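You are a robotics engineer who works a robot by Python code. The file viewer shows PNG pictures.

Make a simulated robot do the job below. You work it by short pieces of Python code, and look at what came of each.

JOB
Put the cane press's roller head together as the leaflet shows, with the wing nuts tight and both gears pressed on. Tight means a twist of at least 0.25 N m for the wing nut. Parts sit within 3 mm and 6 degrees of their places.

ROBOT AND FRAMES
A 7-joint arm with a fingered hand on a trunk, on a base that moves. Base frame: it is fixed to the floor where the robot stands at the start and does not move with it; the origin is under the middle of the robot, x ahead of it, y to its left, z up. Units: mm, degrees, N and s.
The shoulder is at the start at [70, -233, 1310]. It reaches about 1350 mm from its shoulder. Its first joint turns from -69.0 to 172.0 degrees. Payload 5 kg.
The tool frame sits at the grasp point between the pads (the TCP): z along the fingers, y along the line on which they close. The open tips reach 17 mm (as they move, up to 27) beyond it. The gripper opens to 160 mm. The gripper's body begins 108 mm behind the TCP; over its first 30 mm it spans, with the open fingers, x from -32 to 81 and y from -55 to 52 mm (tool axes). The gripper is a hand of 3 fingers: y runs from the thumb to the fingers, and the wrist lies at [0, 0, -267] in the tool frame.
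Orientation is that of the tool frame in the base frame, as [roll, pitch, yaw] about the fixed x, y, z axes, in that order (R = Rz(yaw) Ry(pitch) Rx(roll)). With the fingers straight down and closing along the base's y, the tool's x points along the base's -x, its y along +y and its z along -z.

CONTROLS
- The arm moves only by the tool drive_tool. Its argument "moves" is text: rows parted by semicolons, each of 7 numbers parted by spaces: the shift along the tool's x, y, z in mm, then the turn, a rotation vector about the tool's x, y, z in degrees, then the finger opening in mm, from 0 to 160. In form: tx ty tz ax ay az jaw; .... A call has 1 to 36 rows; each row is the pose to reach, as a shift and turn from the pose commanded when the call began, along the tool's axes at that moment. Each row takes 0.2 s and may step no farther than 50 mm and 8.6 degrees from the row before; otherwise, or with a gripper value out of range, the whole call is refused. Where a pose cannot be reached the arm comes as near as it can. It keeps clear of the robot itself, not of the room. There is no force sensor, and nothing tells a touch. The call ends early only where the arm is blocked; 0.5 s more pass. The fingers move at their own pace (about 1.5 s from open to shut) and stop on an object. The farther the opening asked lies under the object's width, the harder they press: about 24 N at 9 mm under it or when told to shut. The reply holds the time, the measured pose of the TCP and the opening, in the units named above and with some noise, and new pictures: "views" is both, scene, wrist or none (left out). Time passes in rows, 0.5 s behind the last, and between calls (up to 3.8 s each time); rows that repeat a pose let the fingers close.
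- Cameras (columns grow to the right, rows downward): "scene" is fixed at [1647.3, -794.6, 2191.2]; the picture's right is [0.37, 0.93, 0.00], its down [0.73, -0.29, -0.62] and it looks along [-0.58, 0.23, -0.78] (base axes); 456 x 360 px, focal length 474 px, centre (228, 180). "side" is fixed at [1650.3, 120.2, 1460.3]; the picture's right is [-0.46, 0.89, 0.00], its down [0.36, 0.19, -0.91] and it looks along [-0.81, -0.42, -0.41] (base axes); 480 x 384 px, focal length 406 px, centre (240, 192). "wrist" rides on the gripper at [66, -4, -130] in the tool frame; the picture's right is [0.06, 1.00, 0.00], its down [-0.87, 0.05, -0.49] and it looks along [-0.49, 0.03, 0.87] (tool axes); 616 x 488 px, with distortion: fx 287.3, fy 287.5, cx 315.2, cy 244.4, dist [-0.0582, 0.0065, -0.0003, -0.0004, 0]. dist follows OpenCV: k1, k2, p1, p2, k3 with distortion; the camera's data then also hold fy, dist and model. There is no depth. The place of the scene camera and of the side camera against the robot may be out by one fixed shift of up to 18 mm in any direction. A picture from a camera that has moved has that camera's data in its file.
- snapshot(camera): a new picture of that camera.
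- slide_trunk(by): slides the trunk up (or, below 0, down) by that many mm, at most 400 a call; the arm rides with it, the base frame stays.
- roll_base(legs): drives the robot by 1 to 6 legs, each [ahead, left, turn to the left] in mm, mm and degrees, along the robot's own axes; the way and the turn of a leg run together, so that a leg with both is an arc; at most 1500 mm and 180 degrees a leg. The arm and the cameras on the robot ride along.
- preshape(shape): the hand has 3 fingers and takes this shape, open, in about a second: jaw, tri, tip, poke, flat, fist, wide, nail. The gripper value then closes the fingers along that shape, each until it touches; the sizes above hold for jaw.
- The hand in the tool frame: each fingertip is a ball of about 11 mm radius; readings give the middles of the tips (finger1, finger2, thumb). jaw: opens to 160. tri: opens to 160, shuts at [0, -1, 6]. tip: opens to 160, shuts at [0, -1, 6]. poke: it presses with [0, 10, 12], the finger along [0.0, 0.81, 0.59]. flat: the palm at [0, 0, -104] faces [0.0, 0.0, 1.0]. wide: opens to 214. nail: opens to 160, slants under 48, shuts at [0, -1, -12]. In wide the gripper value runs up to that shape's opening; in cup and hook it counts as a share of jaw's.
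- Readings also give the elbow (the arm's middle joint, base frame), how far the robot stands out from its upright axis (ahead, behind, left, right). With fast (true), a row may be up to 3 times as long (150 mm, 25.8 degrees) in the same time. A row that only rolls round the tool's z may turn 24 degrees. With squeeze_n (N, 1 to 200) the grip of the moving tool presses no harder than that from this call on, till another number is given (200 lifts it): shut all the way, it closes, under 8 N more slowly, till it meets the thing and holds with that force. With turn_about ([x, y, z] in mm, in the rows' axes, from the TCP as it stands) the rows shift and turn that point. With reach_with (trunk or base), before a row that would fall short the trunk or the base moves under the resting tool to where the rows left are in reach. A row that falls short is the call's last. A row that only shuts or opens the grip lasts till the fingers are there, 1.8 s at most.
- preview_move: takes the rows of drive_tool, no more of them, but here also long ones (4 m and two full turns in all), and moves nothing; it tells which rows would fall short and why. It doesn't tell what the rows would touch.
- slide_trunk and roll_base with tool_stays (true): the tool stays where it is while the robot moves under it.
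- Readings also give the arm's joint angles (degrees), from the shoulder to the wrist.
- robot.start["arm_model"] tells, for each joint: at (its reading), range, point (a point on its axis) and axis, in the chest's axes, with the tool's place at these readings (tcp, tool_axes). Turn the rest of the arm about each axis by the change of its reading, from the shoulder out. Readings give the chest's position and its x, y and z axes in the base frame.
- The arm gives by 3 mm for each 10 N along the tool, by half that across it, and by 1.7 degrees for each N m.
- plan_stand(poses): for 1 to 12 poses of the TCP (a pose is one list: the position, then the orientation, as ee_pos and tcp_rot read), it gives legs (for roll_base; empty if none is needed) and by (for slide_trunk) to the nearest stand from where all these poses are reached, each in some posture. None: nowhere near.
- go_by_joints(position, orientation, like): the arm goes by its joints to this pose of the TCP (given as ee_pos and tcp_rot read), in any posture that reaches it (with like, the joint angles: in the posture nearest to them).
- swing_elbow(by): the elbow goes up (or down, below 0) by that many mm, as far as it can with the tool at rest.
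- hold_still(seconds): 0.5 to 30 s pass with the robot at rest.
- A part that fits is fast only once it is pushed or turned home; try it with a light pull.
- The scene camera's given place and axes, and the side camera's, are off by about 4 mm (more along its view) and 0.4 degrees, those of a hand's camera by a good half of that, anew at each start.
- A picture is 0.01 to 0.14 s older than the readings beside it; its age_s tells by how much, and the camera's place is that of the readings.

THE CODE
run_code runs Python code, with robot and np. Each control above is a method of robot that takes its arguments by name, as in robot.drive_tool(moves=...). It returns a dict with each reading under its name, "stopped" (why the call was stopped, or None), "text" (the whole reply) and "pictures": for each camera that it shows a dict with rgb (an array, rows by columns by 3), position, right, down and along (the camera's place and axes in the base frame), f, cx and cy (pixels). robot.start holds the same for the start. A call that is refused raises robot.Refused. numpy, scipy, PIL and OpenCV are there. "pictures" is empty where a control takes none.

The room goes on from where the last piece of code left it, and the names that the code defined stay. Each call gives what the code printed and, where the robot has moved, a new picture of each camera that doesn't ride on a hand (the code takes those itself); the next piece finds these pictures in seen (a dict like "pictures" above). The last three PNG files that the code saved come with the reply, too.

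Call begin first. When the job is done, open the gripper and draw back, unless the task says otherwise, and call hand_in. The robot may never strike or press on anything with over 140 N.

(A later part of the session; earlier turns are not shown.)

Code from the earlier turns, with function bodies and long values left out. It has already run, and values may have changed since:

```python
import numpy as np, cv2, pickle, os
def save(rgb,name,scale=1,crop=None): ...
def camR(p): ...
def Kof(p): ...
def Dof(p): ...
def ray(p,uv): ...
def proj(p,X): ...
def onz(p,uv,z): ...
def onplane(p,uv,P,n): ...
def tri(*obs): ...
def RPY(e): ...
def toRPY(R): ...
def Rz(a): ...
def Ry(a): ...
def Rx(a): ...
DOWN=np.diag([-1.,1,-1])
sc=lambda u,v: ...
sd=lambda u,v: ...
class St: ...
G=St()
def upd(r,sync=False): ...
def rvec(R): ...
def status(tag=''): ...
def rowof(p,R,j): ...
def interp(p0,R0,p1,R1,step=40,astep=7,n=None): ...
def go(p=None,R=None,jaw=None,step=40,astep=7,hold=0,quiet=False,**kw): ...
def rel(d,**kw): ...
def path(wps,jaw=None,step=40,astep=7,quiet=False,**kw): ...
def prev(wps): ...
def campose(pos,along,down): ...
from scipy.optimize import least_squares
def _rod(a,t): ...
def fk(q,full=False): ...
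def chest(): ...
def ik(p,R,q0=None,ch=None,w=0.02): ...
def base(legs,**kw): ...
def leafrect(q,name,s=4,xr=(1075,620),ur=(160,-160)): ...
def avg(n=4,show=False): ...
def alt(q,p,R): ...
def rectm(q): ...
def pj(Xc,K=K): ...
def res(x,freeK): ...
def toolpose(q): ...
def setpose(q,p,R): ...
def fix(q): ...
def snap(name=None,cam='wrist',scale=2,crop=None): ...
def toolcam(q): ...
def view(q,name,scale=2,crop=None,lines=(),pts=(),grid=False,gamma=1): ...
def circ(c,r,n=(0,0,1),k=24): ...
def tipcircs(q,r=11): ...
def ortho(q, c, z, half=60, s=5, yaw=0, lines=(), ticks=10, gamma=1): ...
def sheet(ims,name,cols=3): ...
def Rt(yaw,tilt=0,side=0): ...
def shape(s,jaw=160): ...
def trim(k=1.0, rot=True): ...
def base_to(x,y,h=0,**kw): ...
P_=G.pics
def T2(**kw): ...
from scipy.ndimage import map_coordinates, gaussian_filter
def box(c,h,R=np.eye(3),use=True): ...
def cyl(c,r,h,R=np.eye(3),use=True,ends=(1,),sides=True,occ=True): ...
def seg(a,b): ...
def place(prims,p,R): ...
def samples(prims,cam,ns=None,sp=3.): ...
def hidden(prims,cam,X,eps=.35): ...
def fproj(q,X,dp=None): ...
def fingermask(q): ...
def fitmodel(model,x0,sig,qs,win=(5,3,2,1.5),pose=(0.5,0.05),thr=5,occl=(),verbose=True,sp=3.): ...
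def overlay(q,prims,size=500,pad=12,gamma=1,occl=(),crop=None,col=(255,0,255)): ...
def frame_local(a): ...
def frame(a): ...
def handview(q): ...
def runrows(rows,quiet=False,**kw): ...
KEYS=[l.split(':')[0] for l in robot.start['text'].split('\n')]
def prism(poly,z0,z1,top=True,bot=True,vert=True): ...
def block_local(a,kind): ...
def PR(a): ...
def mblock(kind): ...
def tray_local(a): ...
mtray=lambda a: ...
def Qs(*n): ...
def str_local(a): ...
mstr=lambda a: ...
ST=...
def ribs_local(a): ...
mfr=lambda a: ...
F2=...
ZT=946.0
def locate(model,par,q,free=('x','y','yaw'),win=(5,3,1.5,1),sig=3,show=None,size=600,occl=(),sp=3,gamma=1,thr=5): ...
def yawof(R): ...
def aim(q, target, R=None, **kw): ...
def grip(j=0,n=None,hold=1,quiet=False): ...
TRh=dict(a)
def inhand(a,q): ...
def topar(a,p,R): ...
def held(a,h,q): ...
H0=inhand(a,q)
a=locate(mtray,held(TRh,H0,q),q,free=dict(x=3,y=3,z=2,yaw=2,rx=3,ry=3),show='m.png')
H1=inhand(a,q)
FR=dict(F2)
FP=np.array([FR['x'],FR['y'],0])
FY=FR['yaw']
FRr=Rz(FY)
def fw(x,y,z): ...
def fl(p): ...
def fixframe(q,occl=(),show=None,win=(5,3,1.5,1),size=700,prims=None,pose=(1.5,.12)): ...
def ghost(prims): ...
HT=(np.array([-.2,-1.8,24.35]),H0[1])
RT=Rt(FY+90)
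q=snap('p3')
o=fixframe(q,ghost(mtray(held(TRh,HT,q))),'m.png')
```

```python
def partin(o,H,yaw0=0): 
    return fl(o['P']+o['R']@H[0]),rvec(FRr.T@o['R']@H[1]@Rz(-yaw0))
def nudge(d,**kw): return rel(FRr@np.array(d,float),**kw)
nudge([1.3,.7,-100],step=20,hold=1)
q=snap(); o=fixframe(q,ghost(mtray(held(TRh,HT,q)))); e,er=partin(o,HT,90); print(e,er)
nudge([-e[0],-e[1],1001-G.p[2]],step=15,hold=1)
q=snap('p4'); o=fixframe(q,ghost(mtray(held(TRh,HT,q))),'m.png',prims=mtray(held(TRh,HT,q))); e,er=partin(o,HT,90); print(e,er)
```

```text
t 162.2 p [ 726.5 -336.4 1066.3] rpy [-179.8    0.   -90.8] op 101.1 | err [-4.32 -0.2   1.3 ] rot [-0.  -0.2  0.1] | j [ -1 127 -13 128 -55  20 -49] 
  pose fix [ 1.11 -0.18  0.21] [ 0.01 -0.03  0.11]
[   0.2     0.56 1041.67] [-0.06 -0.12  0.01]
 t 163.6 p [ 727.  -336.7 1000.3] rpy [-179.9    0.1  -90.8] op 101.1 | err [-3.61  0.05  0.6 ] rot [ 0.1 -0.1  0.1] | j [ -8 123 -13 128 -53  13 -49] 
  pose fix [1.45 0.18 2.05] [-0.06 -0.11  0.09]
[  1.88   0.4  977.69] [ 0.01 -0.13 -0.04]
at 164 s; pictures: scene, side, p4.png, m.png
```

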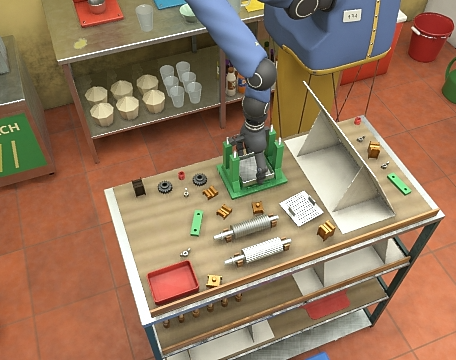

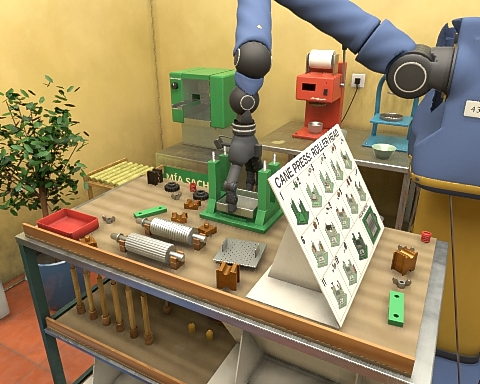

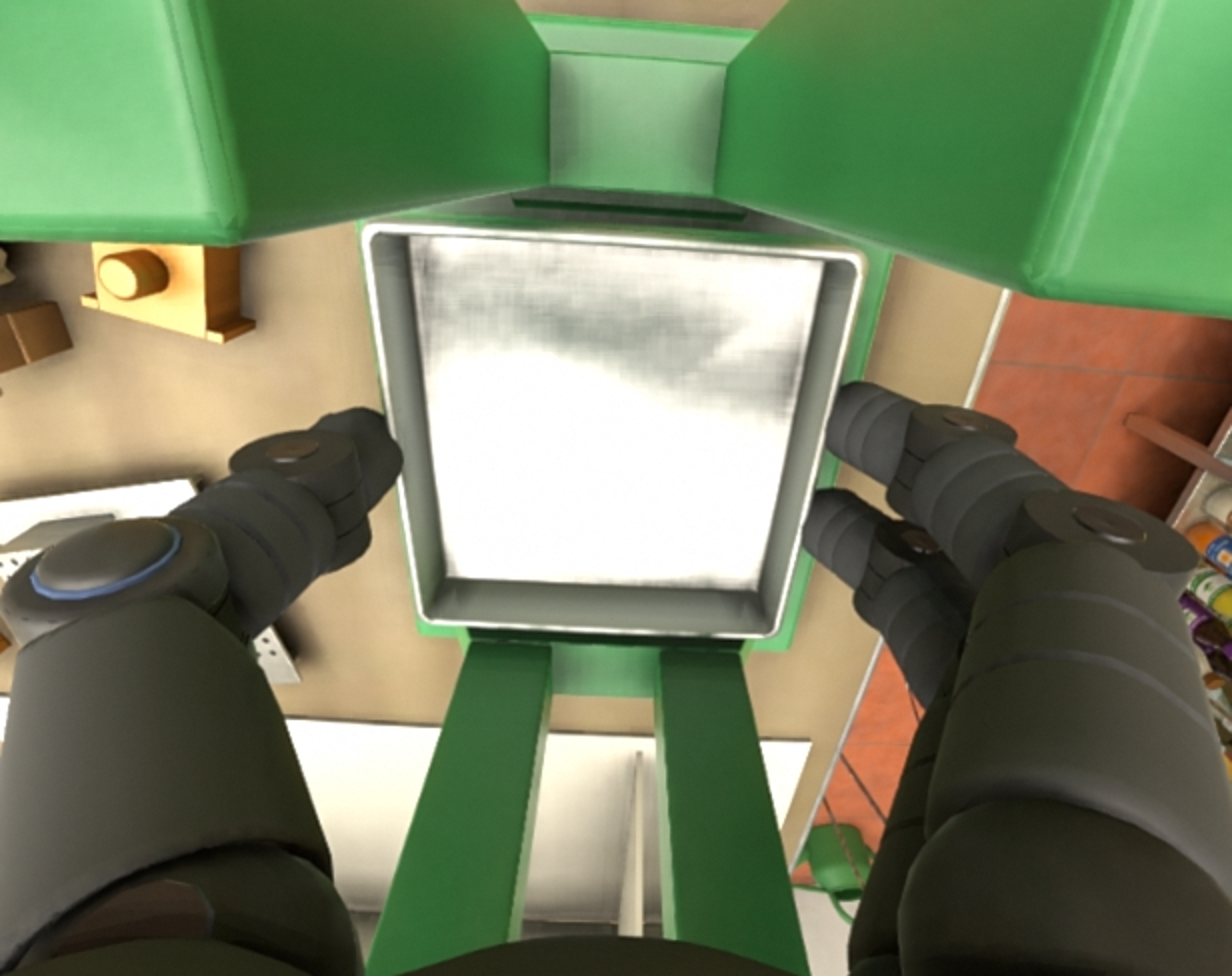

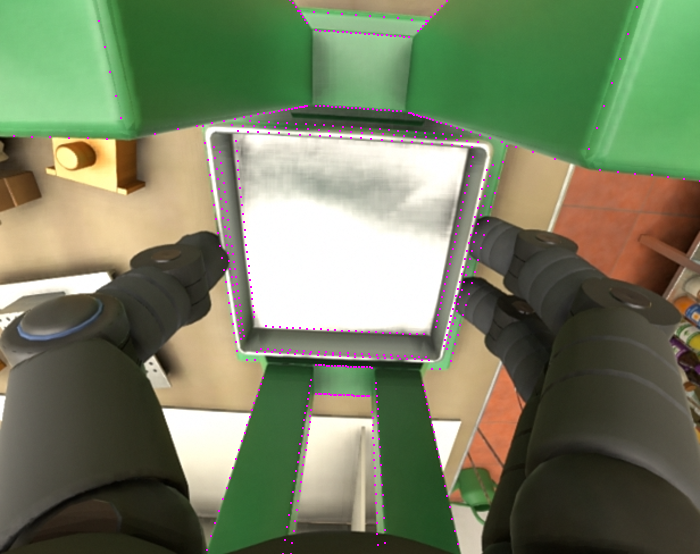

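```python
def chk(H,model,par,yaw0,name=None,show=None,refit=None):
    q=snap(name); o=fixframe(q,ghost(model(held(par,H,q))),None); 
    if refit:
        a=locate(model,held(par,H,o),o,free=refit,win=(3,1.5,1),occl=ghost(frame(FR))); H=inhand(a,o); print('  inhand',H[0],rvec(DOWN@H[1]))
    if show: overlay(o,frame(FR)+G.extra+model(held(par,H,o)),800,crop=[140,60,480,400]).save(show)
    e,er=partin(o,H,yaw0); print('  part in frame',e,er); G.o=o; G.H=H; return e,er
nudge([-1.8,-.3,-6],step=5,hold=1); e,er=chk(HT,mtray,TRh,90)
nudge([-e[0]*.7,-e[1]*.7,-6],step=3,hold=1); e,er=chk(HT,mtray,TRh,90,refit=dict(x=1,y=1,z=1,rx=2,ry=2,yaw=1))
nudge([0,0,961-e[2]],step=3,hold=1); e,er=chk(HT,mtray,TRh,90,show='m.png',refit=dict(x=1,y=1,z=1,rx=2,ry=2,yaw=1))
```

```text
t 164.3 p [ 726.6 -338.5  994. ] rpy [-179.8    0.   -90.8] op 101.1 | err [-2.21 -1.47  0.3 ] rot [-0.  -0.2  0.1] | j [ -8 123 -14 128 -53  12 -49] 
  pose fix [0.63 0.02 0.6 ] [-0.08 -0.03 -0.02]
  part in frame [ -0.24   0.01 970.93] [-0.12 -0.12 -0.1 ]
 t 165.2 p [ 724.6 -336.8  988.8] rpy [-179.8    0.   -90.8] op 101.1 | err [-4.37  0.23  1.1 ] rot [-0.  -0.2  0.1] | j [ -8 122 -14 128 -53  12 -49] 
  pose fix [ 0.86 -0.69  1.02] [-0.09  0.03  0.05]
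{'x': 728.81, 'y': -336.74, 'z': 965.19, 'yaw': 89.04, 'rx': -0.07, 'ry': 0.52}
  n [208] med [0.25]
  inhand [-0.24 -2.47 24.06] [ 0.1   0.45 -0.15]
  part in frame [ -0.71   0.13 965.19] [-0.52 -0.07 -0.06]
 t 165.9 p [ 726.1 -338.   987.2] rpy [-179.9    0.   -90.8] op 101.0 | err [-2.87 -0.97  3.69] rot [-0.  -0.1  0.1] | j [ -9 122 -14 128 -53  12 -49] 
  pose fix [ 0.37 -0.46  0.23] [-0.1   0.04  0.09]
{'x': 728.83, 'y': -337.14, 'z': 963.88, 'yaw': 89.06, 'rx': 0.07, 'ry': 0.68}
  n [219] med [0.26]
  inhand [-0.19 -2.39 23.77] [ 0.19  0.58 -0.16]
  part in frame [ -0.68  -0.27 963.88] [-0.68  0.07 -0.04]
at 166 s; pictures: scene, side, m.png
```

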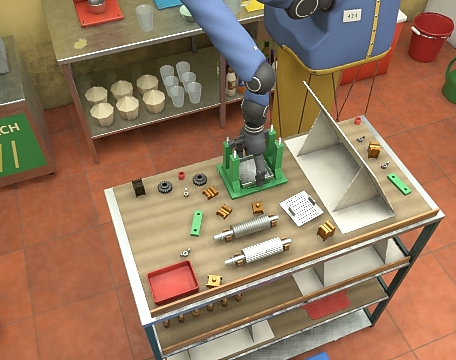

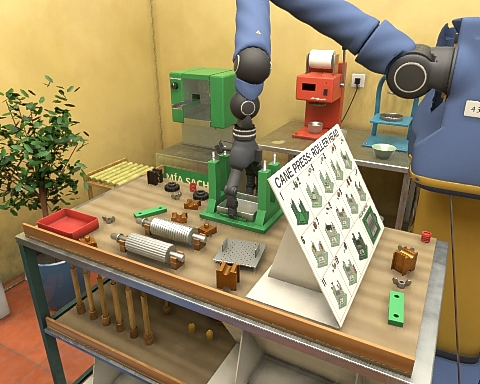

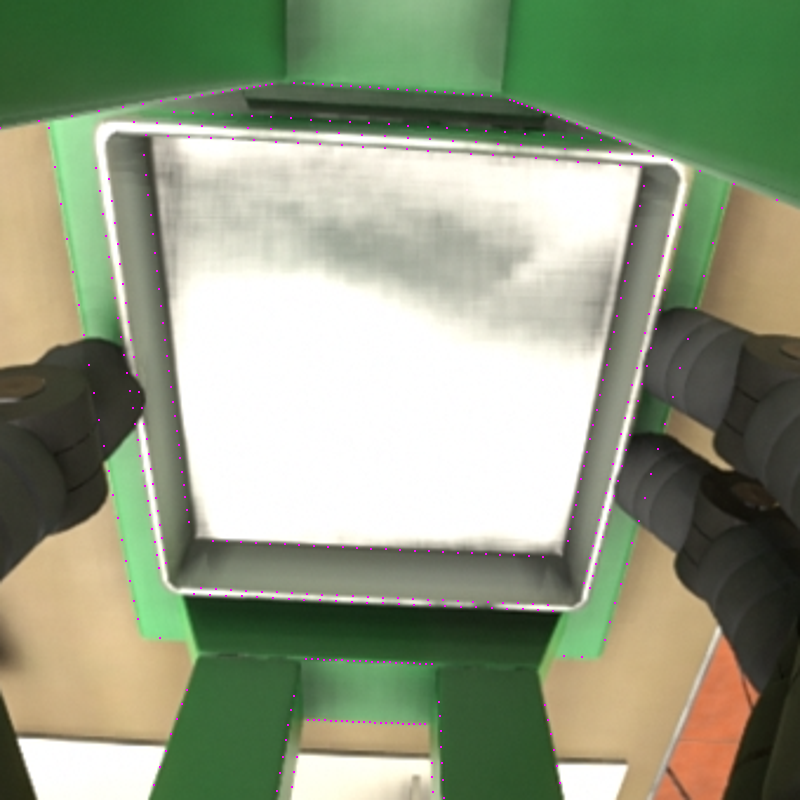

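```python
nudge([.5,0,2.5],step=3)
grip(128,15)
nudge([0,0,60],step=15,hold=1)
q=snap('p5'); o=fixframe(q,ghost(mtray(dict(TRh,x=FP[0],y=FP[1],z=961,yaw=FY+90))))
a=locate(mtray,dict(TRh,x=FP[0],y=FP[1],z=961,yaw=FY+90),o,free=dict(x=2,y=2,z=2,yaw=2,rx=2,ry=2),occl=ghost(frame(FR)),win=(3,1.5,1)); print(fl(PR(a)[0]))
```

```text
t 166.5 p [ 726.6 -337.9  987.3] rpy [-179.9    0.   -90.8] op 101.0 | err [-2.87 -0.86  1.29] rot [-0.  -0.1  0.1] | j [ -9 122 -14 128 -53  12 -49] 
grip t 168.0 p [ 725.4 -337.2  986.5] rpy [-179.8    0.   -90.8] op 127.9 | err [-4.07 -0.16  0.49] rot [-0.  -0.2  0.1] | j [ -8 122 -14 128 -53  12 -49] 
   tips [[15.1, 73.1, 7.0], [-15.1, 74.9, 6.9], [-0.4, -76.8, 4.5]]
 t 169.3 p [ 724.7 -336.4 1047.1] rpy [-179.8    0.   -90.8] op 127.9 | err [-4.77  0.64  1.09] rot [-0.  -0.2  0.1] | j [ -3 126 -14 128 -55  18 -49] 
  pose fix [ 1.34 -0.73  0.96] [ 0.03 -0.03  0.18]
{'x': 728.81, 'y': -335.51, 'z': 960.95, 'yaw': 89.05, 'rx': 0.04, 'ry': -1.85}
  n [190] med [0.25]
[ -0.72   1.36 960.95]
at 169 s; pictures: scene, side, p5.png
```

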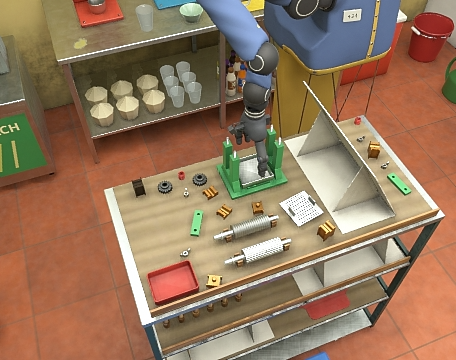

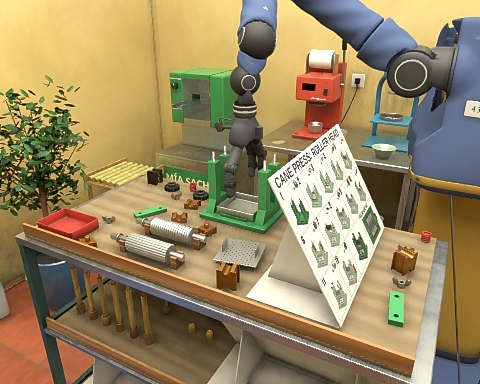

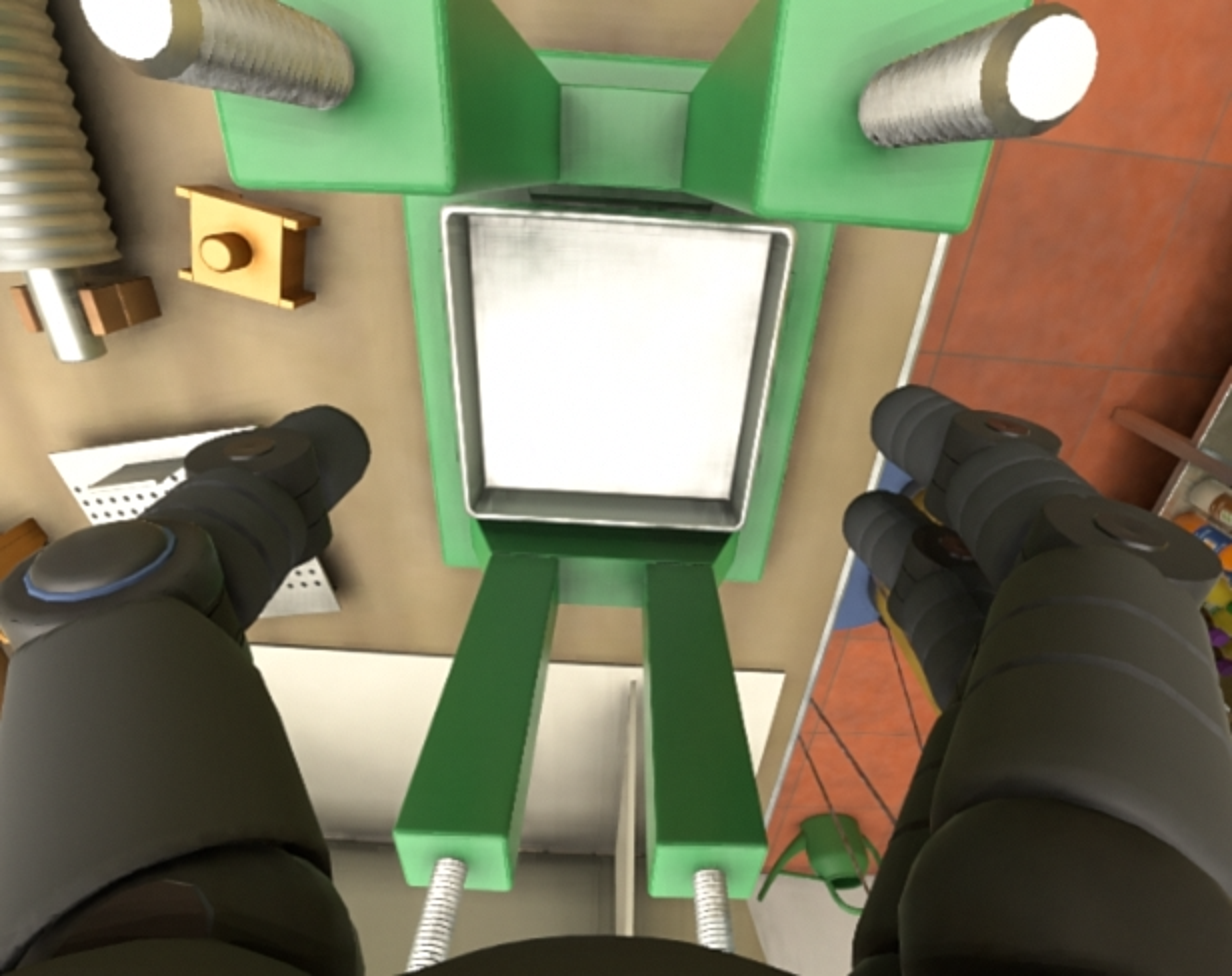

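```python
go(fw(0,0,1165),quiet=True,hold=1); trim(.8); qa=snap()
go(fw(40,0,1165),Rt(0),quiet=True,hold=1); qb=snap()
go(fw(-40,0,1165),Rt(0),quiet=True,hold=1); qc=snap()
tp=dict(TRh,x=FP[0],y=FP[1],z=961,yaw=FY+90,rx=0,ry=0)
oq=[fixframe(q,ghost(mtray(tp))) for q in (qa,qb,qc)]
TRf,_=fitmodel(mtray,tp,dict(x=2,y=2,z=2,yaw=2,rx=2,ry=2),oq,win=(2,1.5,1),pose=None,occl=ghost(frame(FR))); print(fl(PR(TRf)[0]))
sheet([overlay(o,mtray(TRf),600,occl=ghost(frame(FR))) for o in oq],'m.png')
```

```text
pose fix [ 0.77 -0.34  0.98] [-0.02  0.02  0.08]
  pose fix [-0.39 -0.18 -0.43] [ 0.08 -0.04  0.1 ]
  pose fix [ 1.65 -0.28  0.37] [0.04 0.12 0.21]
{'x': 728.76, 'y': -336.26, 'z': 962.45, 'yaw': 89.08, 'rx': 1.73, 'ry': -1.4}
  n [242, 250, 235] med [0.45, 0.34, 0.37]
[ -0.76   0.6  962.45]
at 175 s; pictures: scene, side, m.png
```

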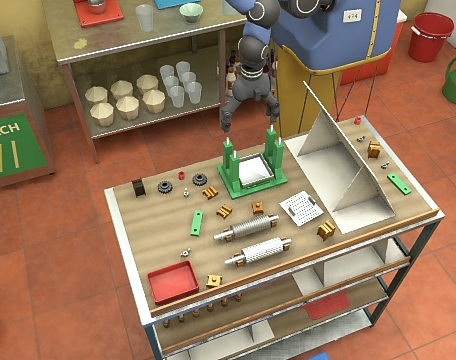

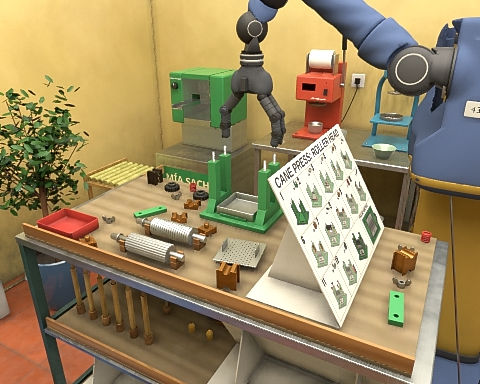

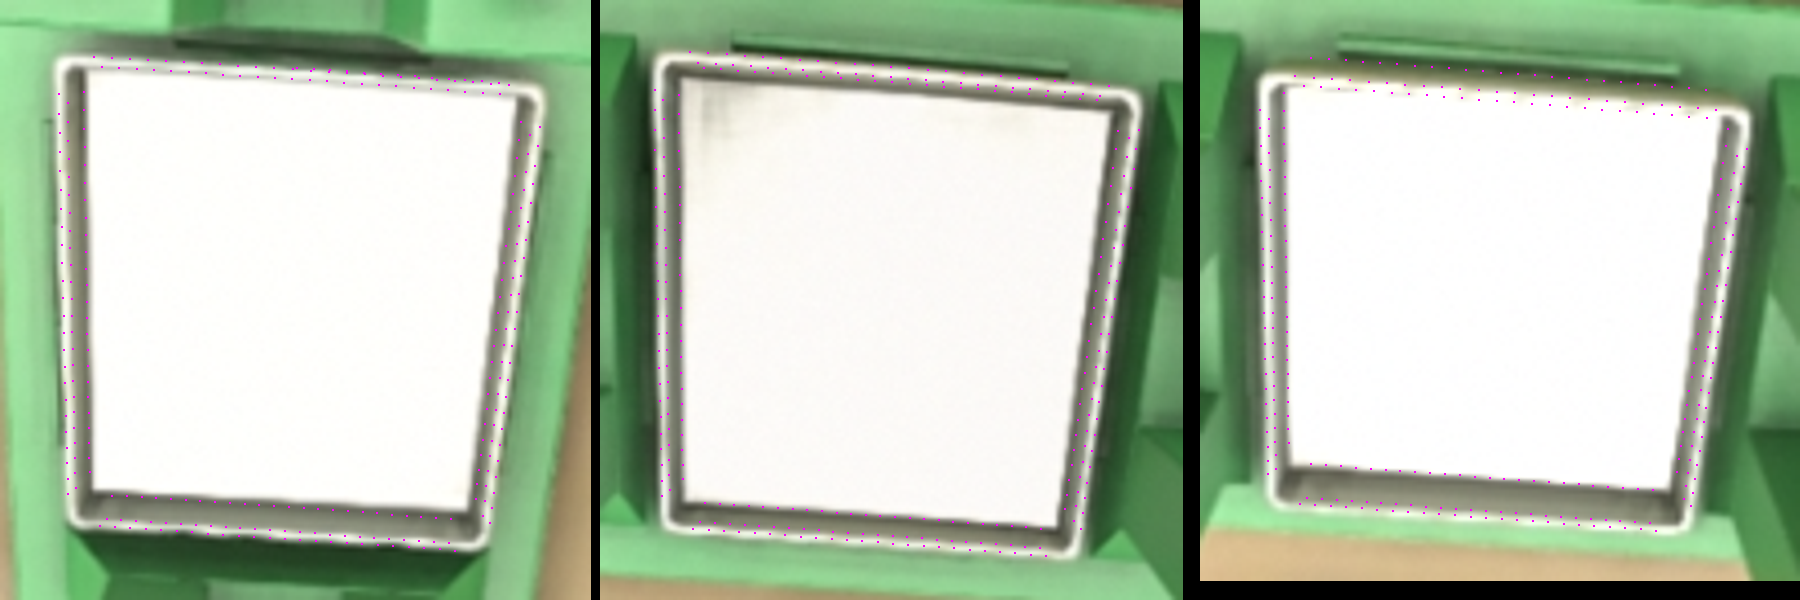

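```python
def ridgefit(qs,par):
    def lines(x):
        p=np.array([x[0],x[1],x[2]]);R=Rz(x[3])@Ry(x[4])@Rx(x[5]);hx,hy=x[6:8];t=np.linspace(-40,40,15);L=[];T=[]
        for s in(-1,1):
            L+=[np.c_[s*hx+0*t,t,0*t],np.c_[t,s*hy+0*t,0*t]];T+=[np.tile([0,1,0],(15,1)),np.tile([1,0,0],(15,1))]
        return np.concatenate(L)@R.T+p,np.concatenate(T)@R.T
    x=np.array([par['x'],par['y'],par['z']+22.3,par['yaw'],0,0,54.1,53.2])
    for it in range(2):
        X,T=lines(x);M=[]
        for q in qs:
            uv=fproj(q,X);t=fproj(q,X+T)-uv;t/=np.linalg.norm(t,axis=1)[:,None];nn=np.c_[-t[:,1],t[:,0]];off=np.arange(-3.5,3.51,.1)
            Pp=uv[:,None]+off[None,:,None]*nn[:,None];g=map_coordinates(gaussian_filter(q['rgb'][...,2].astype(float),.7),[Pp[...,1],Pp[...,0]],order=3,mode='nearest')
            j=g.argmax(1);ok=(g.max(1)-np.maximum(g[:,0],g[:,-1])>25);M.append((ok,uv+off[j][:,None]*nn,nn))
        s=least_squares(lambda x:np.concatenate([((fproj(q,lines(x)[0])-tg)*nn).sum(1)[ok] for q,(ok,tg,nn) in zip(qs,M)]),x,loss='soft_l1',f_scale=.3);x=s.x
    print(x,[m[0].sum() for m in M],np.median(np.abs(s.fun)));return x
ridgefit([P_[k] for k in('g0','g1','g2','g3','g7','p0','p1')],TRh)
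x=ridgefit(oq+[o],tp); print(fl(x[:3]))
```

```text
[ 830.48 -718.45  968.42   13.24    0.03   -0.01   54.33   53.29] [np.int64(21), np.int64(59), np.int64(49), np.int64(26), np.int64(33), np.int64(59), np.int64(59)] 0.4610530273993161
[ 729.6  -336.65  985.5    89.21    0.04    0.04   53.95   53.26] [np.int64(45), np.int64(60), np.int64(43), np.int64(45)] 0.10167545195871763
[  0.09   0.23 985.5 ]
at 175 s; pictures: none, as the robot has not moved
```

```python
TRf=dict(tp,x=x[0],y=x[1],z=963.1,yaw=x[3])
G.extra=ghost(mtray(TRf))
ims=[view(seen['side'],None,9,(205,230,275,280)),view(P_['l2'],None,7,(240,290,360,440)).rotate(180),view(P_['g4'],None,6,(540,90,616,230))]
sheet(ims,'m.png')
```

```text
at 175 s; pictures: none, as the robot has not moved
```

View /workdir/runs/start0/m.png

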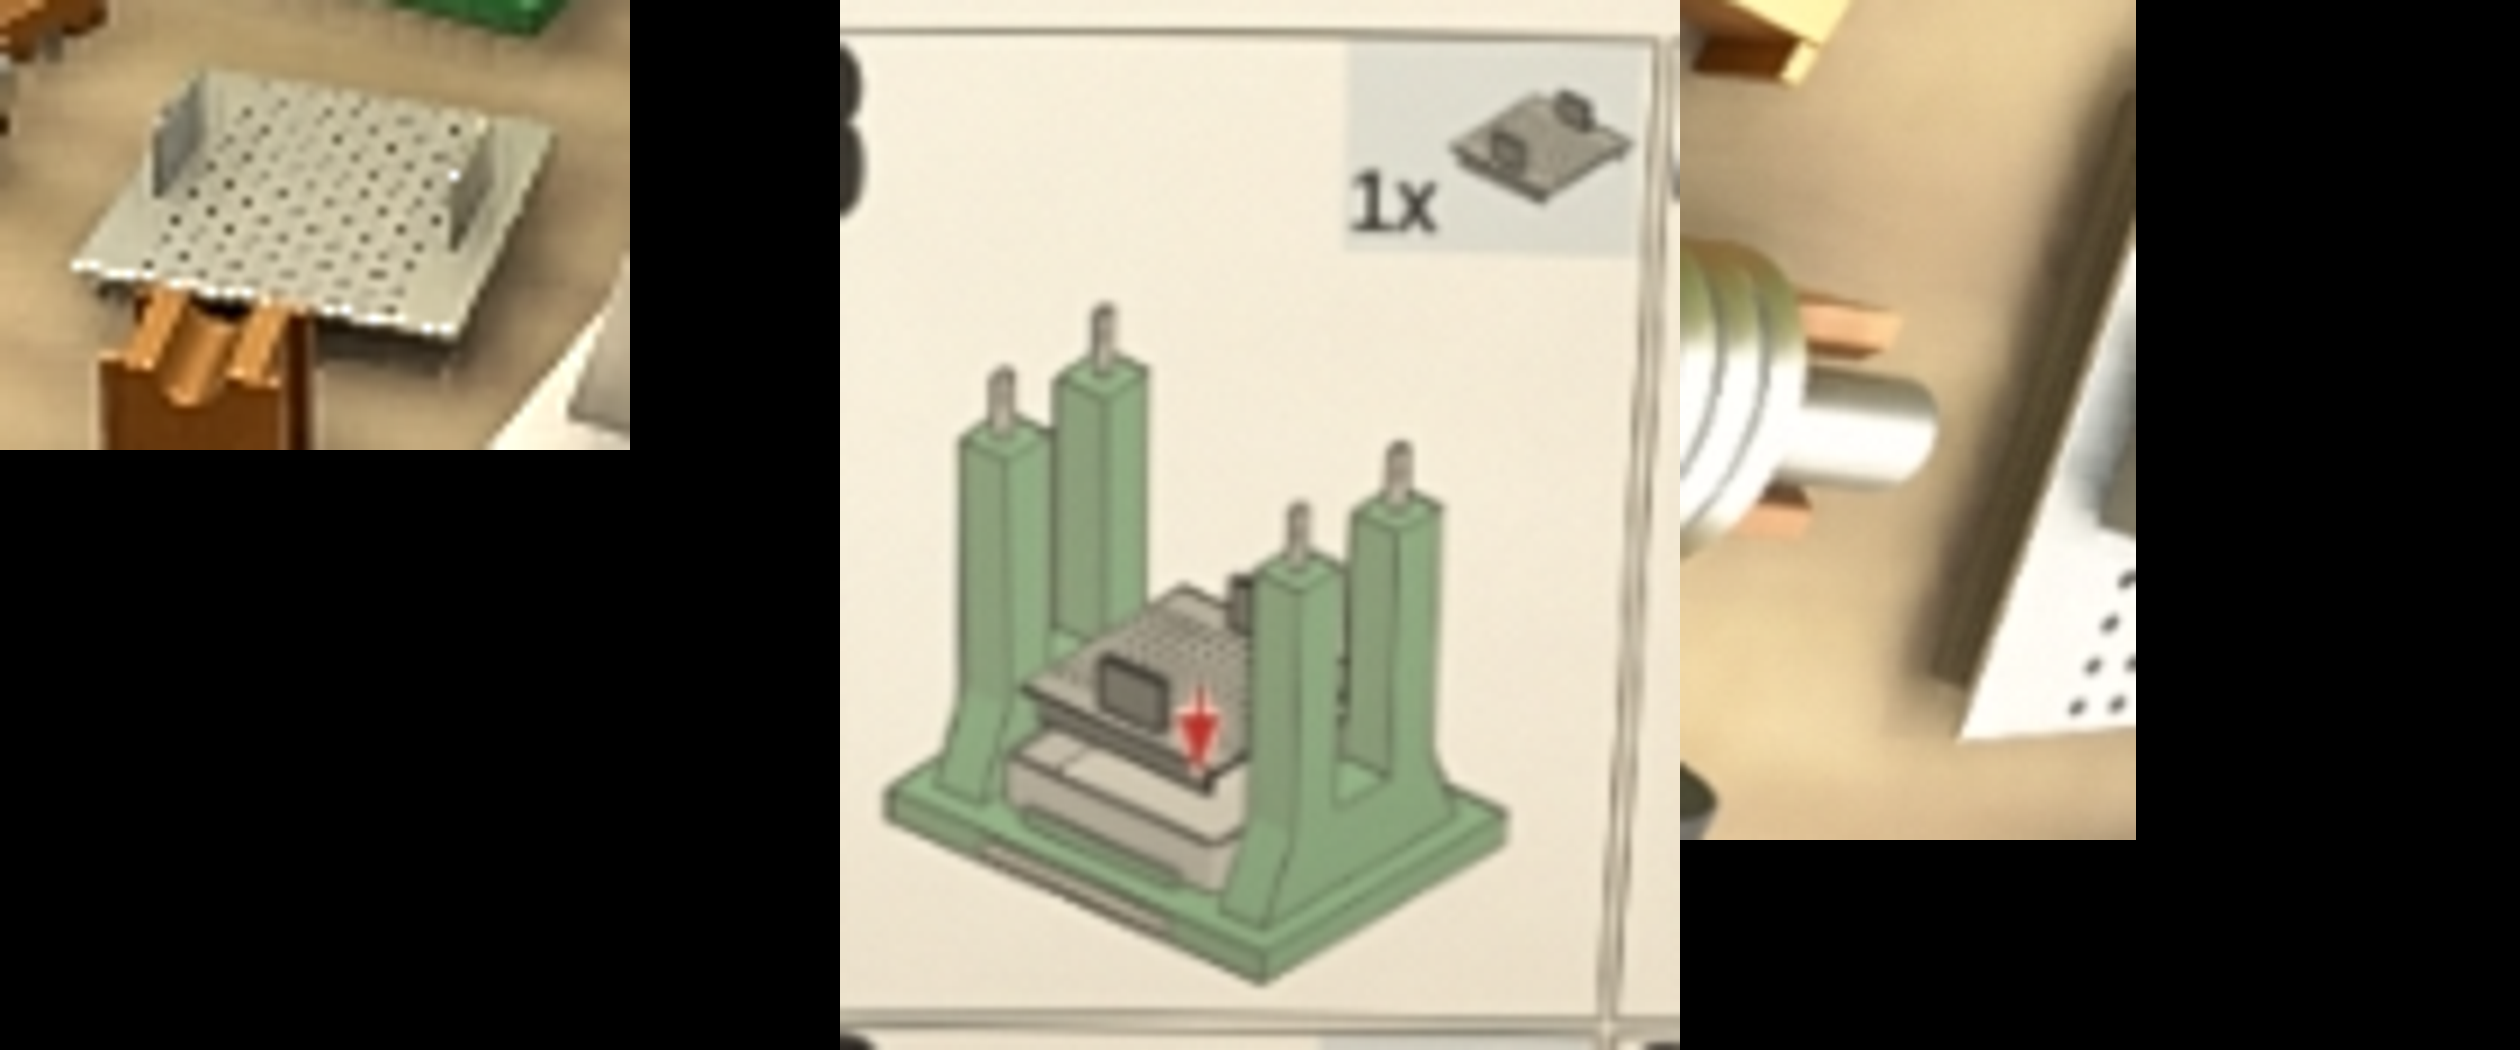

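```python
print(T2(g6=(930,372),b0=(820,469)),T2(f0=(917,369),b0=(895,182)),T2(a2=(950,345),b0=(1185,207)))
ST.update(z=ZT,H=12.1,tw=1.0,tx=39.8)
RS=Rt(ST['yaw']-90)
go([ST['x'],ST['y']-30,1165],RS,jaw=98,quiet=True)
go([ST['x'],ST['y'],1060],quiet=True,hold=1); q=trim(1); q1=q
go([ST['x'],ST['y'],1010],step=15,hold=1); q=snap('p0')
a=locate(mstr,ST,q,free=dict(x=3,y=3,yaw=2),show='m.png')
a2,_=fitmodel(mstr,a,dict(x=3,y=3,yaw=2,H=1,th=1,tx=1,ty=1,tw=.3,hx=1,hy=1),[q,q1,P_['g6'],P_['g7']],win=(2,1.5,1))
```

```text
(array([ 970.06, -151.25,  936.79]), array([0.2, 0.2])) (array([ 714.74, -149.44,  940.65]), array([1.55, 1.55])) (array([ 713.72, -100.23, 1158.57]), array([2.16, 2.16]))
 t 180.4 p [ 920.7 -247.4 1010.5] rpy [ 180.    -0.2 -170.6] op 98.2 | err [1.29 0.33 0.5 ] rot [ 0.1  -0.01 -0.04] | j [-37 133  17 112 -53  20  40] 
{'x': 919.99, 'y': -247.66, 'yaw': 99.41}
  n [180] med [0.28]
{'x': 919.71, 'y': -247.8, 'yaw': 99.42, 'hx': 49.81, 'hy': 50.87, 'H': 12.73, 'tx': 39.52, 'tw': 1.23, 'ty': 15.5, 'th': 21.52}
  n [189, 180, 198, 177] med [0.16, 0.16, 0.21, 0.14]
at 180 s; pictures: scene, side, p0.png, m.png
```

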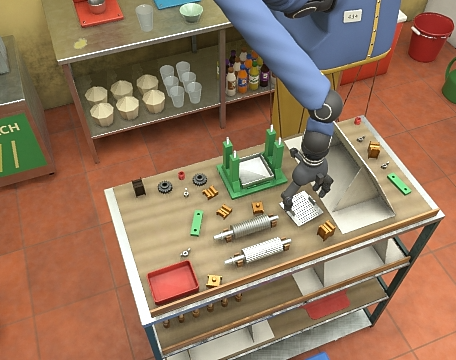

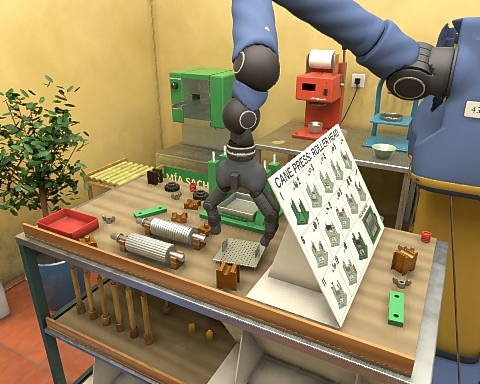

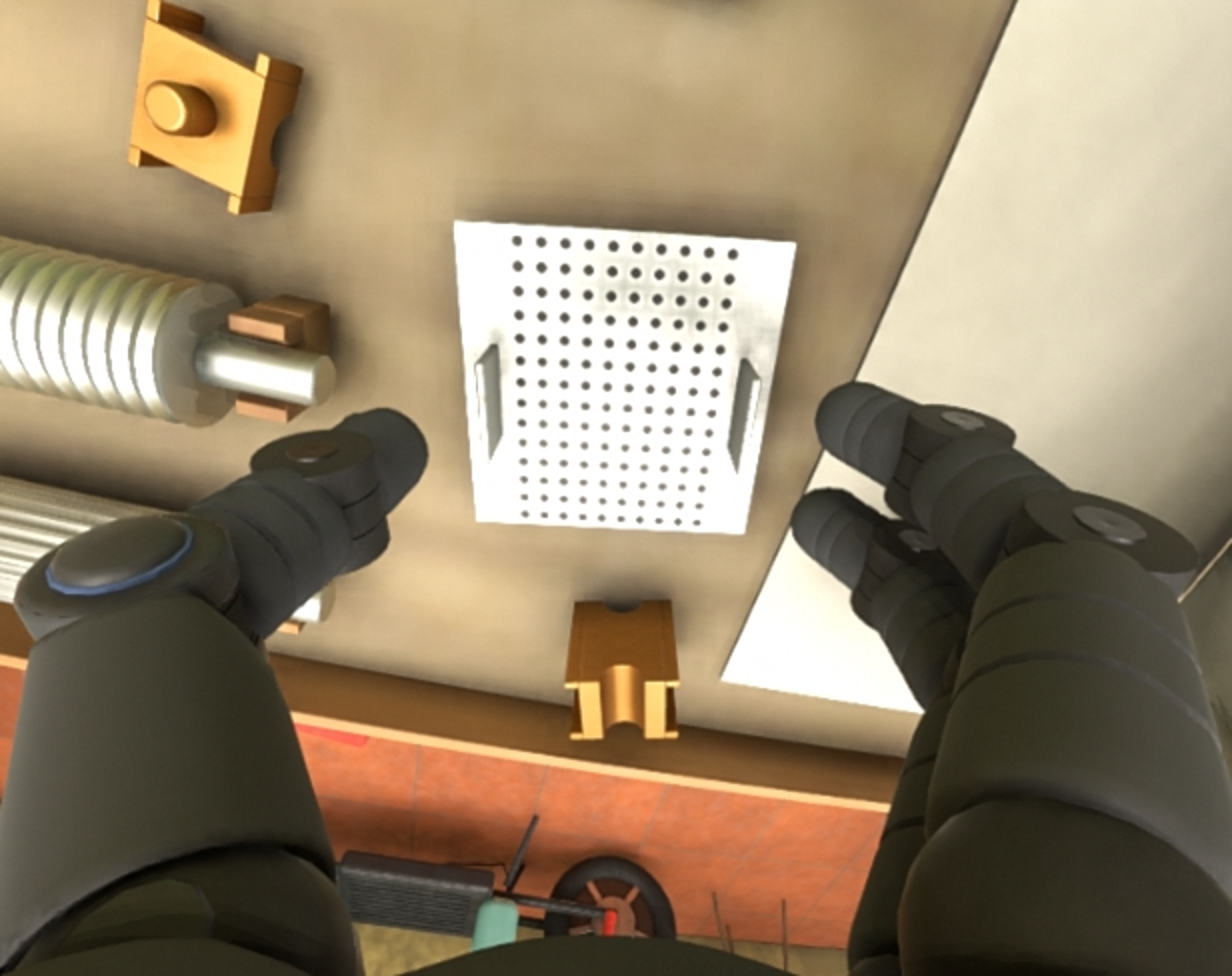

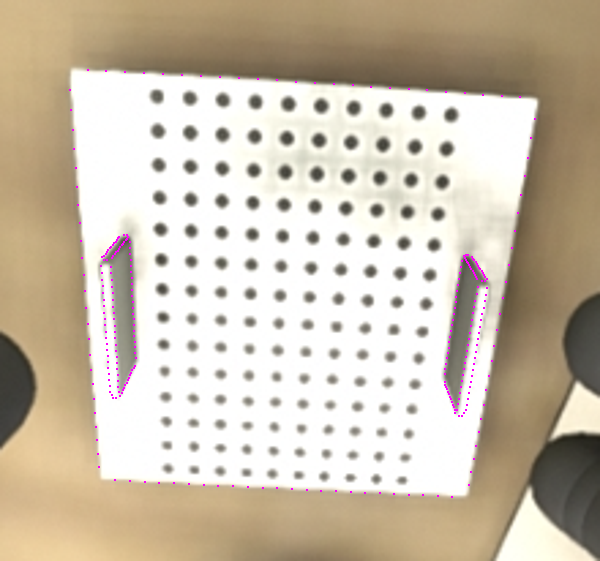

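```python
ST=dict(a2)
def center(model,par,z,off=(0,0),yaw0=-90,tol=.6,n=3,free=dict(x=3,y=3,yaw=2),win=(4,2,1),occl=(),sp=3,thr=5):
    # servo the TCP over the part (off = wanted place of the part in tool x,y)
    for i in range(n):
        q=snap(); a=locate(model,par,q,free=free,win=win,occl=occl,sp=sp,thr=thr); par=a
        d=np.array([a['x'],a['y'],z])-q['R']@np.array([off[0],off[1],0])-q['P']; dy=(a['yaw']+yaw0-yawof(q['R'])+180)%360-180
        print('  centre off',d,round(dy,2))
        if np.abs(d[:2]).max()<tol and abs(d[2])<1 and abs(dy)<.7 or i==n-1: break
        go(G.cp+d*[1,1,.8],Rz(dy)@G.cR,step=10,hold=1,quiet=True)
    return a,q
aim(q,[a['x'],a['y'],981.5],Rt(a['yaw']-90),step=10,hold=1)
a,q=center(mstr,ST,981.5,off=(.1,0))
grip(0,10)
q=snap('p1'); a=locate(mstr,a,q,free=dict(x=3,y=3,yaw=2))
HS=inhand(a,q); print(HS[0],rvec(DOWN@HS[1]))
```

```text
t 181.4 p [ 920.9 -248.7  982.1] rpy [ 179.9    0.4 -170.6] op 98.2 | err [ 0.91 -1.04  0.6 ] rot [ 0.16 -0.38 -0.  ] | j [-39 132  17 112 -51  18  40] 
{'x': 920.74, 'y': -247.64, 'yaw': 99.27}
  n [189] med [0.37]
  centre off [ 0.06  0.7  -0.93] -0.14
{'x': 920.49, 'y': -248.01, 'yaw': 99.27}
  n [191] med [0.24]
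  centre off [-0.04  0.22 -1.04] -0.14
{'x': 920.2, 'y': -247.99, 'yaw': 99.32}
  n [194] med [0.2]
  centre off [-0.97 -0.26 -0.01] 0.41
grip t 184.5 p [ 920.1 -248.1  981.2] rpy [ 179.7    0.3 -171.2] op 77.0 | err [ 0.09 -1.35  1.27] rot [ 0.34 -0.25 -0.32] | j [-39 132  17 112 -51  18  40] 
   tips [[15.3, 46.7, 5.8], [-14.3, 47.6, 5.9], [0.5, -52.4, 4.5]]
{'x': 920.53, 'y': -249.28, 'yaw': 99.21}
  n [146] med [0.14]
[ 1.05 -1.48 35.05] [ 0.05  0.45 90.35]
at 185 s; pictures: scene, side, p1.png
```

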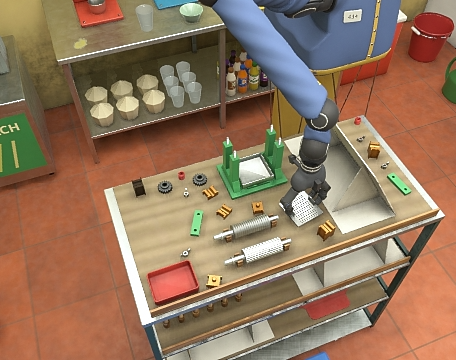

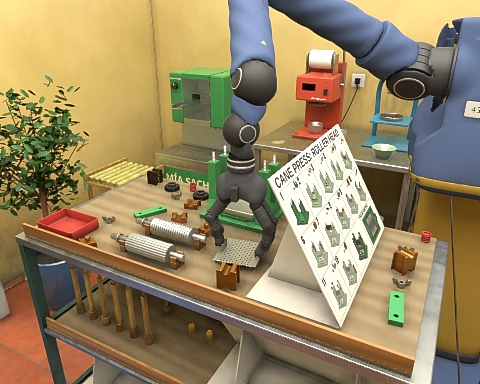

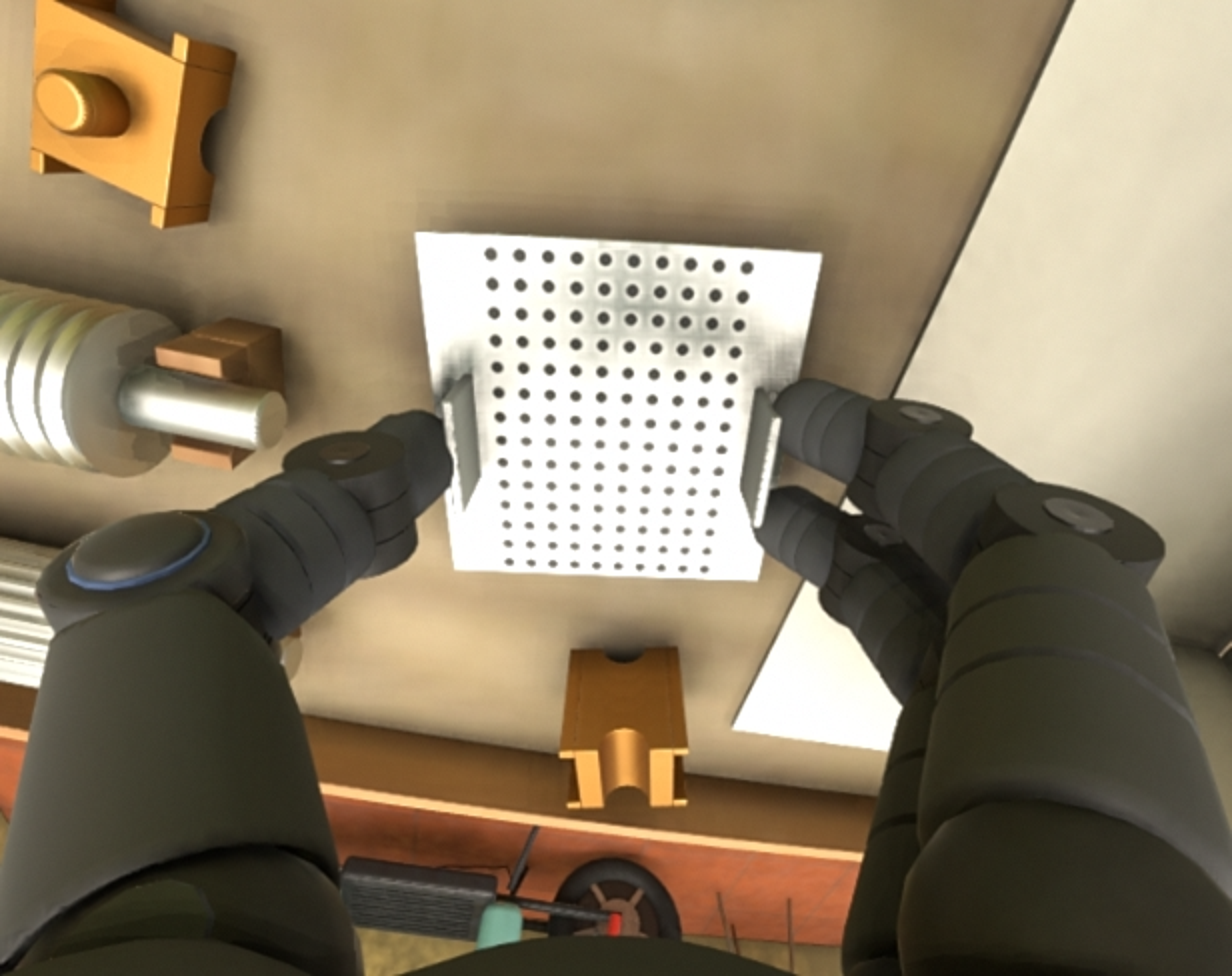

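```python
def toolfor(H,p,R):
    Rt_=R@H[1].T; return np.array(p)-Rt_@H[0],Rt_
rel([0,0,30],step=8,hold=1,quiet=True); q=snap()
a=locate(mstr,held(ST,HS,q),q,free=dict(x=2,y=2,z=1,yaw=2,rx=2,ry=2),win=(3,1.5,1)); HS=inhand(a,q); print(HS[0],rvec(DOWN@HS[1]@Rz(-90)))
go([900,-280,1190],quiet=True)
pt,Rt_=toolfor(HS,fw(0,0,1150),Rz(FY+180)); print(pt,toRPY(Rt_))
go(pt,Rt_,hold=1); trim(.7)
go(pt-[0,0,60],step=20,hold=1)
G.extra=ghost(mtray(TRf))
e,er=chk(HS,mstr,ST,180)
nudge([-e[0],-e[1],1000-e[2]],step=20,hold=1)
e,er=chk(HS,mstr,ST,180,show='m.png',refit=dict(x=1,y=1,z=.5,rx=1,ry=1,yaw=1))
```

```text
{'x': 920.95, 'y': -249.53, 'z': 976.67, 'yaw': 99.22, 'rx': 0.08, 'ry': -0.02}
  n [147] med [0.19]
[ 1.   -1.51 35.24] [-0.11  0.42  0.39]
[ 728.08 -336.1  1185.25] [179.89   0.42 -91.3 ]
 t 190.3 p [ 728.7 -336.5 1185.1] rpy [180.    0.6 -91.3] op 76.9 | err [ 0.62 -0.4  -0.15] rot [ 0.18 -0.11 -0.  ] | j [  6 131  -9 125 -63  32 -52] 
 t 191.4 p [ 728.1 -336.6 1125. ] rpy [-179.9    0.6  -91.4] op 76.9 | err [ 0.02 -0.5  -0.25] rot [ 0.09 -0.12 -0.14] | j [  3 128 -11 126 -61  26 -50] 
  pose fix [0.26 0.01 0.32] [-0.22 -0.    0.13]
  part in frame [   0.78   -0.33 1089.95] [-0.11 -0.17  0.07]
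 t 193.1 p [ 725.6 -337.7 1037.5] rpy [-179.9    0.6  -91.4] op 76.9 | err [-1.7  -1.94  2.2 ] rot [ 0.09 -0.12 -0.14] | j [ -3 122 -12 128 -58  17 -49] 
  pose fix [ 0.52 -0.32 -0.15] [ 0.01 -0.07  0.18]
{'x': 728.24, 'y': -337.1, 'z': 1002.13, 'yaw': 179.27, 'rx': -0.17, 'ry': 0.24}
  n [137] med [0.17]
  inhand [ 0.93 -1.61 35.44] [ 0.2   0.37 90.43]
  part in frame [  -1.27   -0.24 1002.13] [ 0.17 -0.24  0.17]
at 193 s; pictures: scene, side, m.png
```

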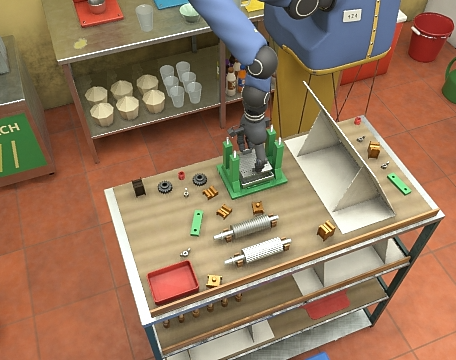

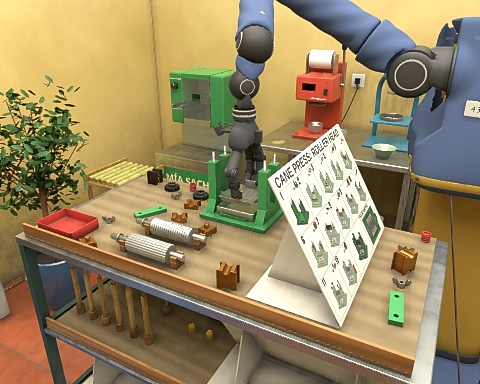

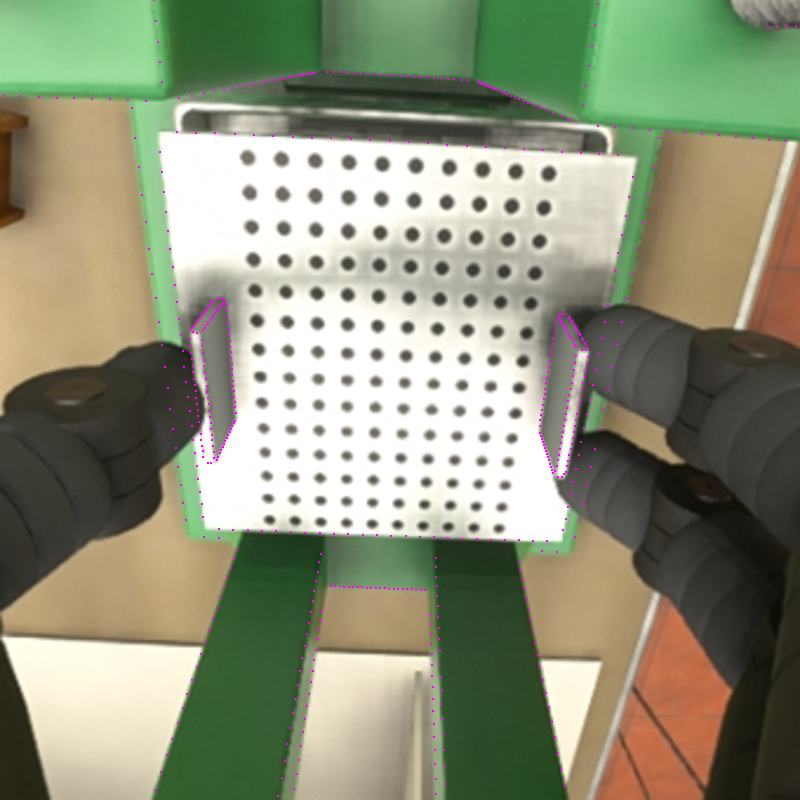

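```python
RF=dict(x=1,y=1,z=.7,rx=1.5,ry=1.5,yaw=1)
def stepdown(H,model,par,yaw0,zs,tgt=(0,0),e=None,gain=.8,refit=RF,show='m.png',lim=2.2):
    if e is None: e,_=chk(H,model,par,yaw0)
    for z in zs:
        z0=e[2]; nudge([gain*(tgt[0]-e[0]),gain*(tgt[1]-e[1]),z-e[2]],step=5,hold=1)
        e,er=chk(H,model,par,yaw0,refit=refit,show=show)
        if e[2]-z>lim: print('held up by',e[2]-z); break
    return e
e=stepdown(HS,mstr,ST,180,[980,973,968,965.5],tgt=(.1,.2),e=e)
```

```text
t 194.8 p [ 728.4 -337.6 1014.1] rpy [-179.8    0.6  -91.4] op 76.9 | err [-0.   -2.18  0.93] rot [ 0.08 -0.22 -0.14] | j [ -5 121 -12 128 -57  14 -49] 
  pose fix [ 0.93 -0.71  0.85] [-0.05 -0.07  0.18]
{'x': 730.59, 'y': -337.6, 'z': 978.65, 'yaw': 179.2, 'rx': -0.31, 'ry': 0.29}
  n [125] med [0.14]
  inhand [ 0.93 -1.58 35.32] [ 0.07  0.18 90.4 ]
  part in frame [  1.09  -0.71 978.65] [ 0.31 -0.29  0.1 ]
 t 195.4 p [ 727.1 -337.4 1008.5] rpy [-179.9    0.6  -91.4] op 76.9 | err [-0.52 -2.72  0.98] rot [ 0.09 -0.12 -0.14] | j [ -5 121 -12 128 -57  14 -49] 
  pose fix [-0.06 -0.51  0.27] [-0.1   0.05  0.19]
{'x': 729.52, 'y': -337.49, 'z': 973.42, 'yaw': 179.17, 'rx': -0.02, 'ry': 0.18}
  n [134] med [0.15]
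  inhand [ 1.02 -1.61 35.39] [ 0.22  0.47 90.36]
  part in frame [  0.02  -0.61 973.42] [ 0.02 -0.18  0.07]
 t 196.1 p [ 726.3 -336.8 1002.5] rpy [-179.9    0.6  -91.4] op 76.9 | err [-1.4  -2.77  0.4 ] rot [ 0.09 -0.12 -0.14] | j [ -6 120 -12 128 -57  13 -49] 
  pose fix [ 0.38 -0.07  1.09] [-0.11  0.02  0.2 ]
{'x': 728.88, 'y': -336.55, 'z': 967.62, 'yaw': 179.22, 'rx': -0.06, 'ry': 0.11}
  n [124] med [0.16]
  inhand [ 0.94 -1.6  35.46] [ 0.23  0.39 90.43]
  part in frame [ -0.64   0.32 967.62] [ 0.06 -0.11  0.12]
 t 196.6 p [ 727.5 -337.  1002.1] rpy [-179.9    0.6  -91.4] op 76.9 | err [-0.79 -2.86  2.12] rot [ 0.09 -0.12 -0.14] | j [ -6 120 -12 128 -57  13 -49] 
  pose fix [ 0.25 -0.12  0.3 ] [-0.14  0.09  0.16]
{'x': 729.6, 'y': -336.61, 'z': 966.39, 'yaw': 179.15, 'rx': 0.15, 'ry': 0.07}
  n [137] med [0.19]
  inhand [ 1.07 -1.58 35.39] [ 0.42  0.49 90.36]
  part in frame [  0.08   0.27 966.39] [-0.15 -0.07  0.05]
at 197 s; pictures: scene, side, m.png
```

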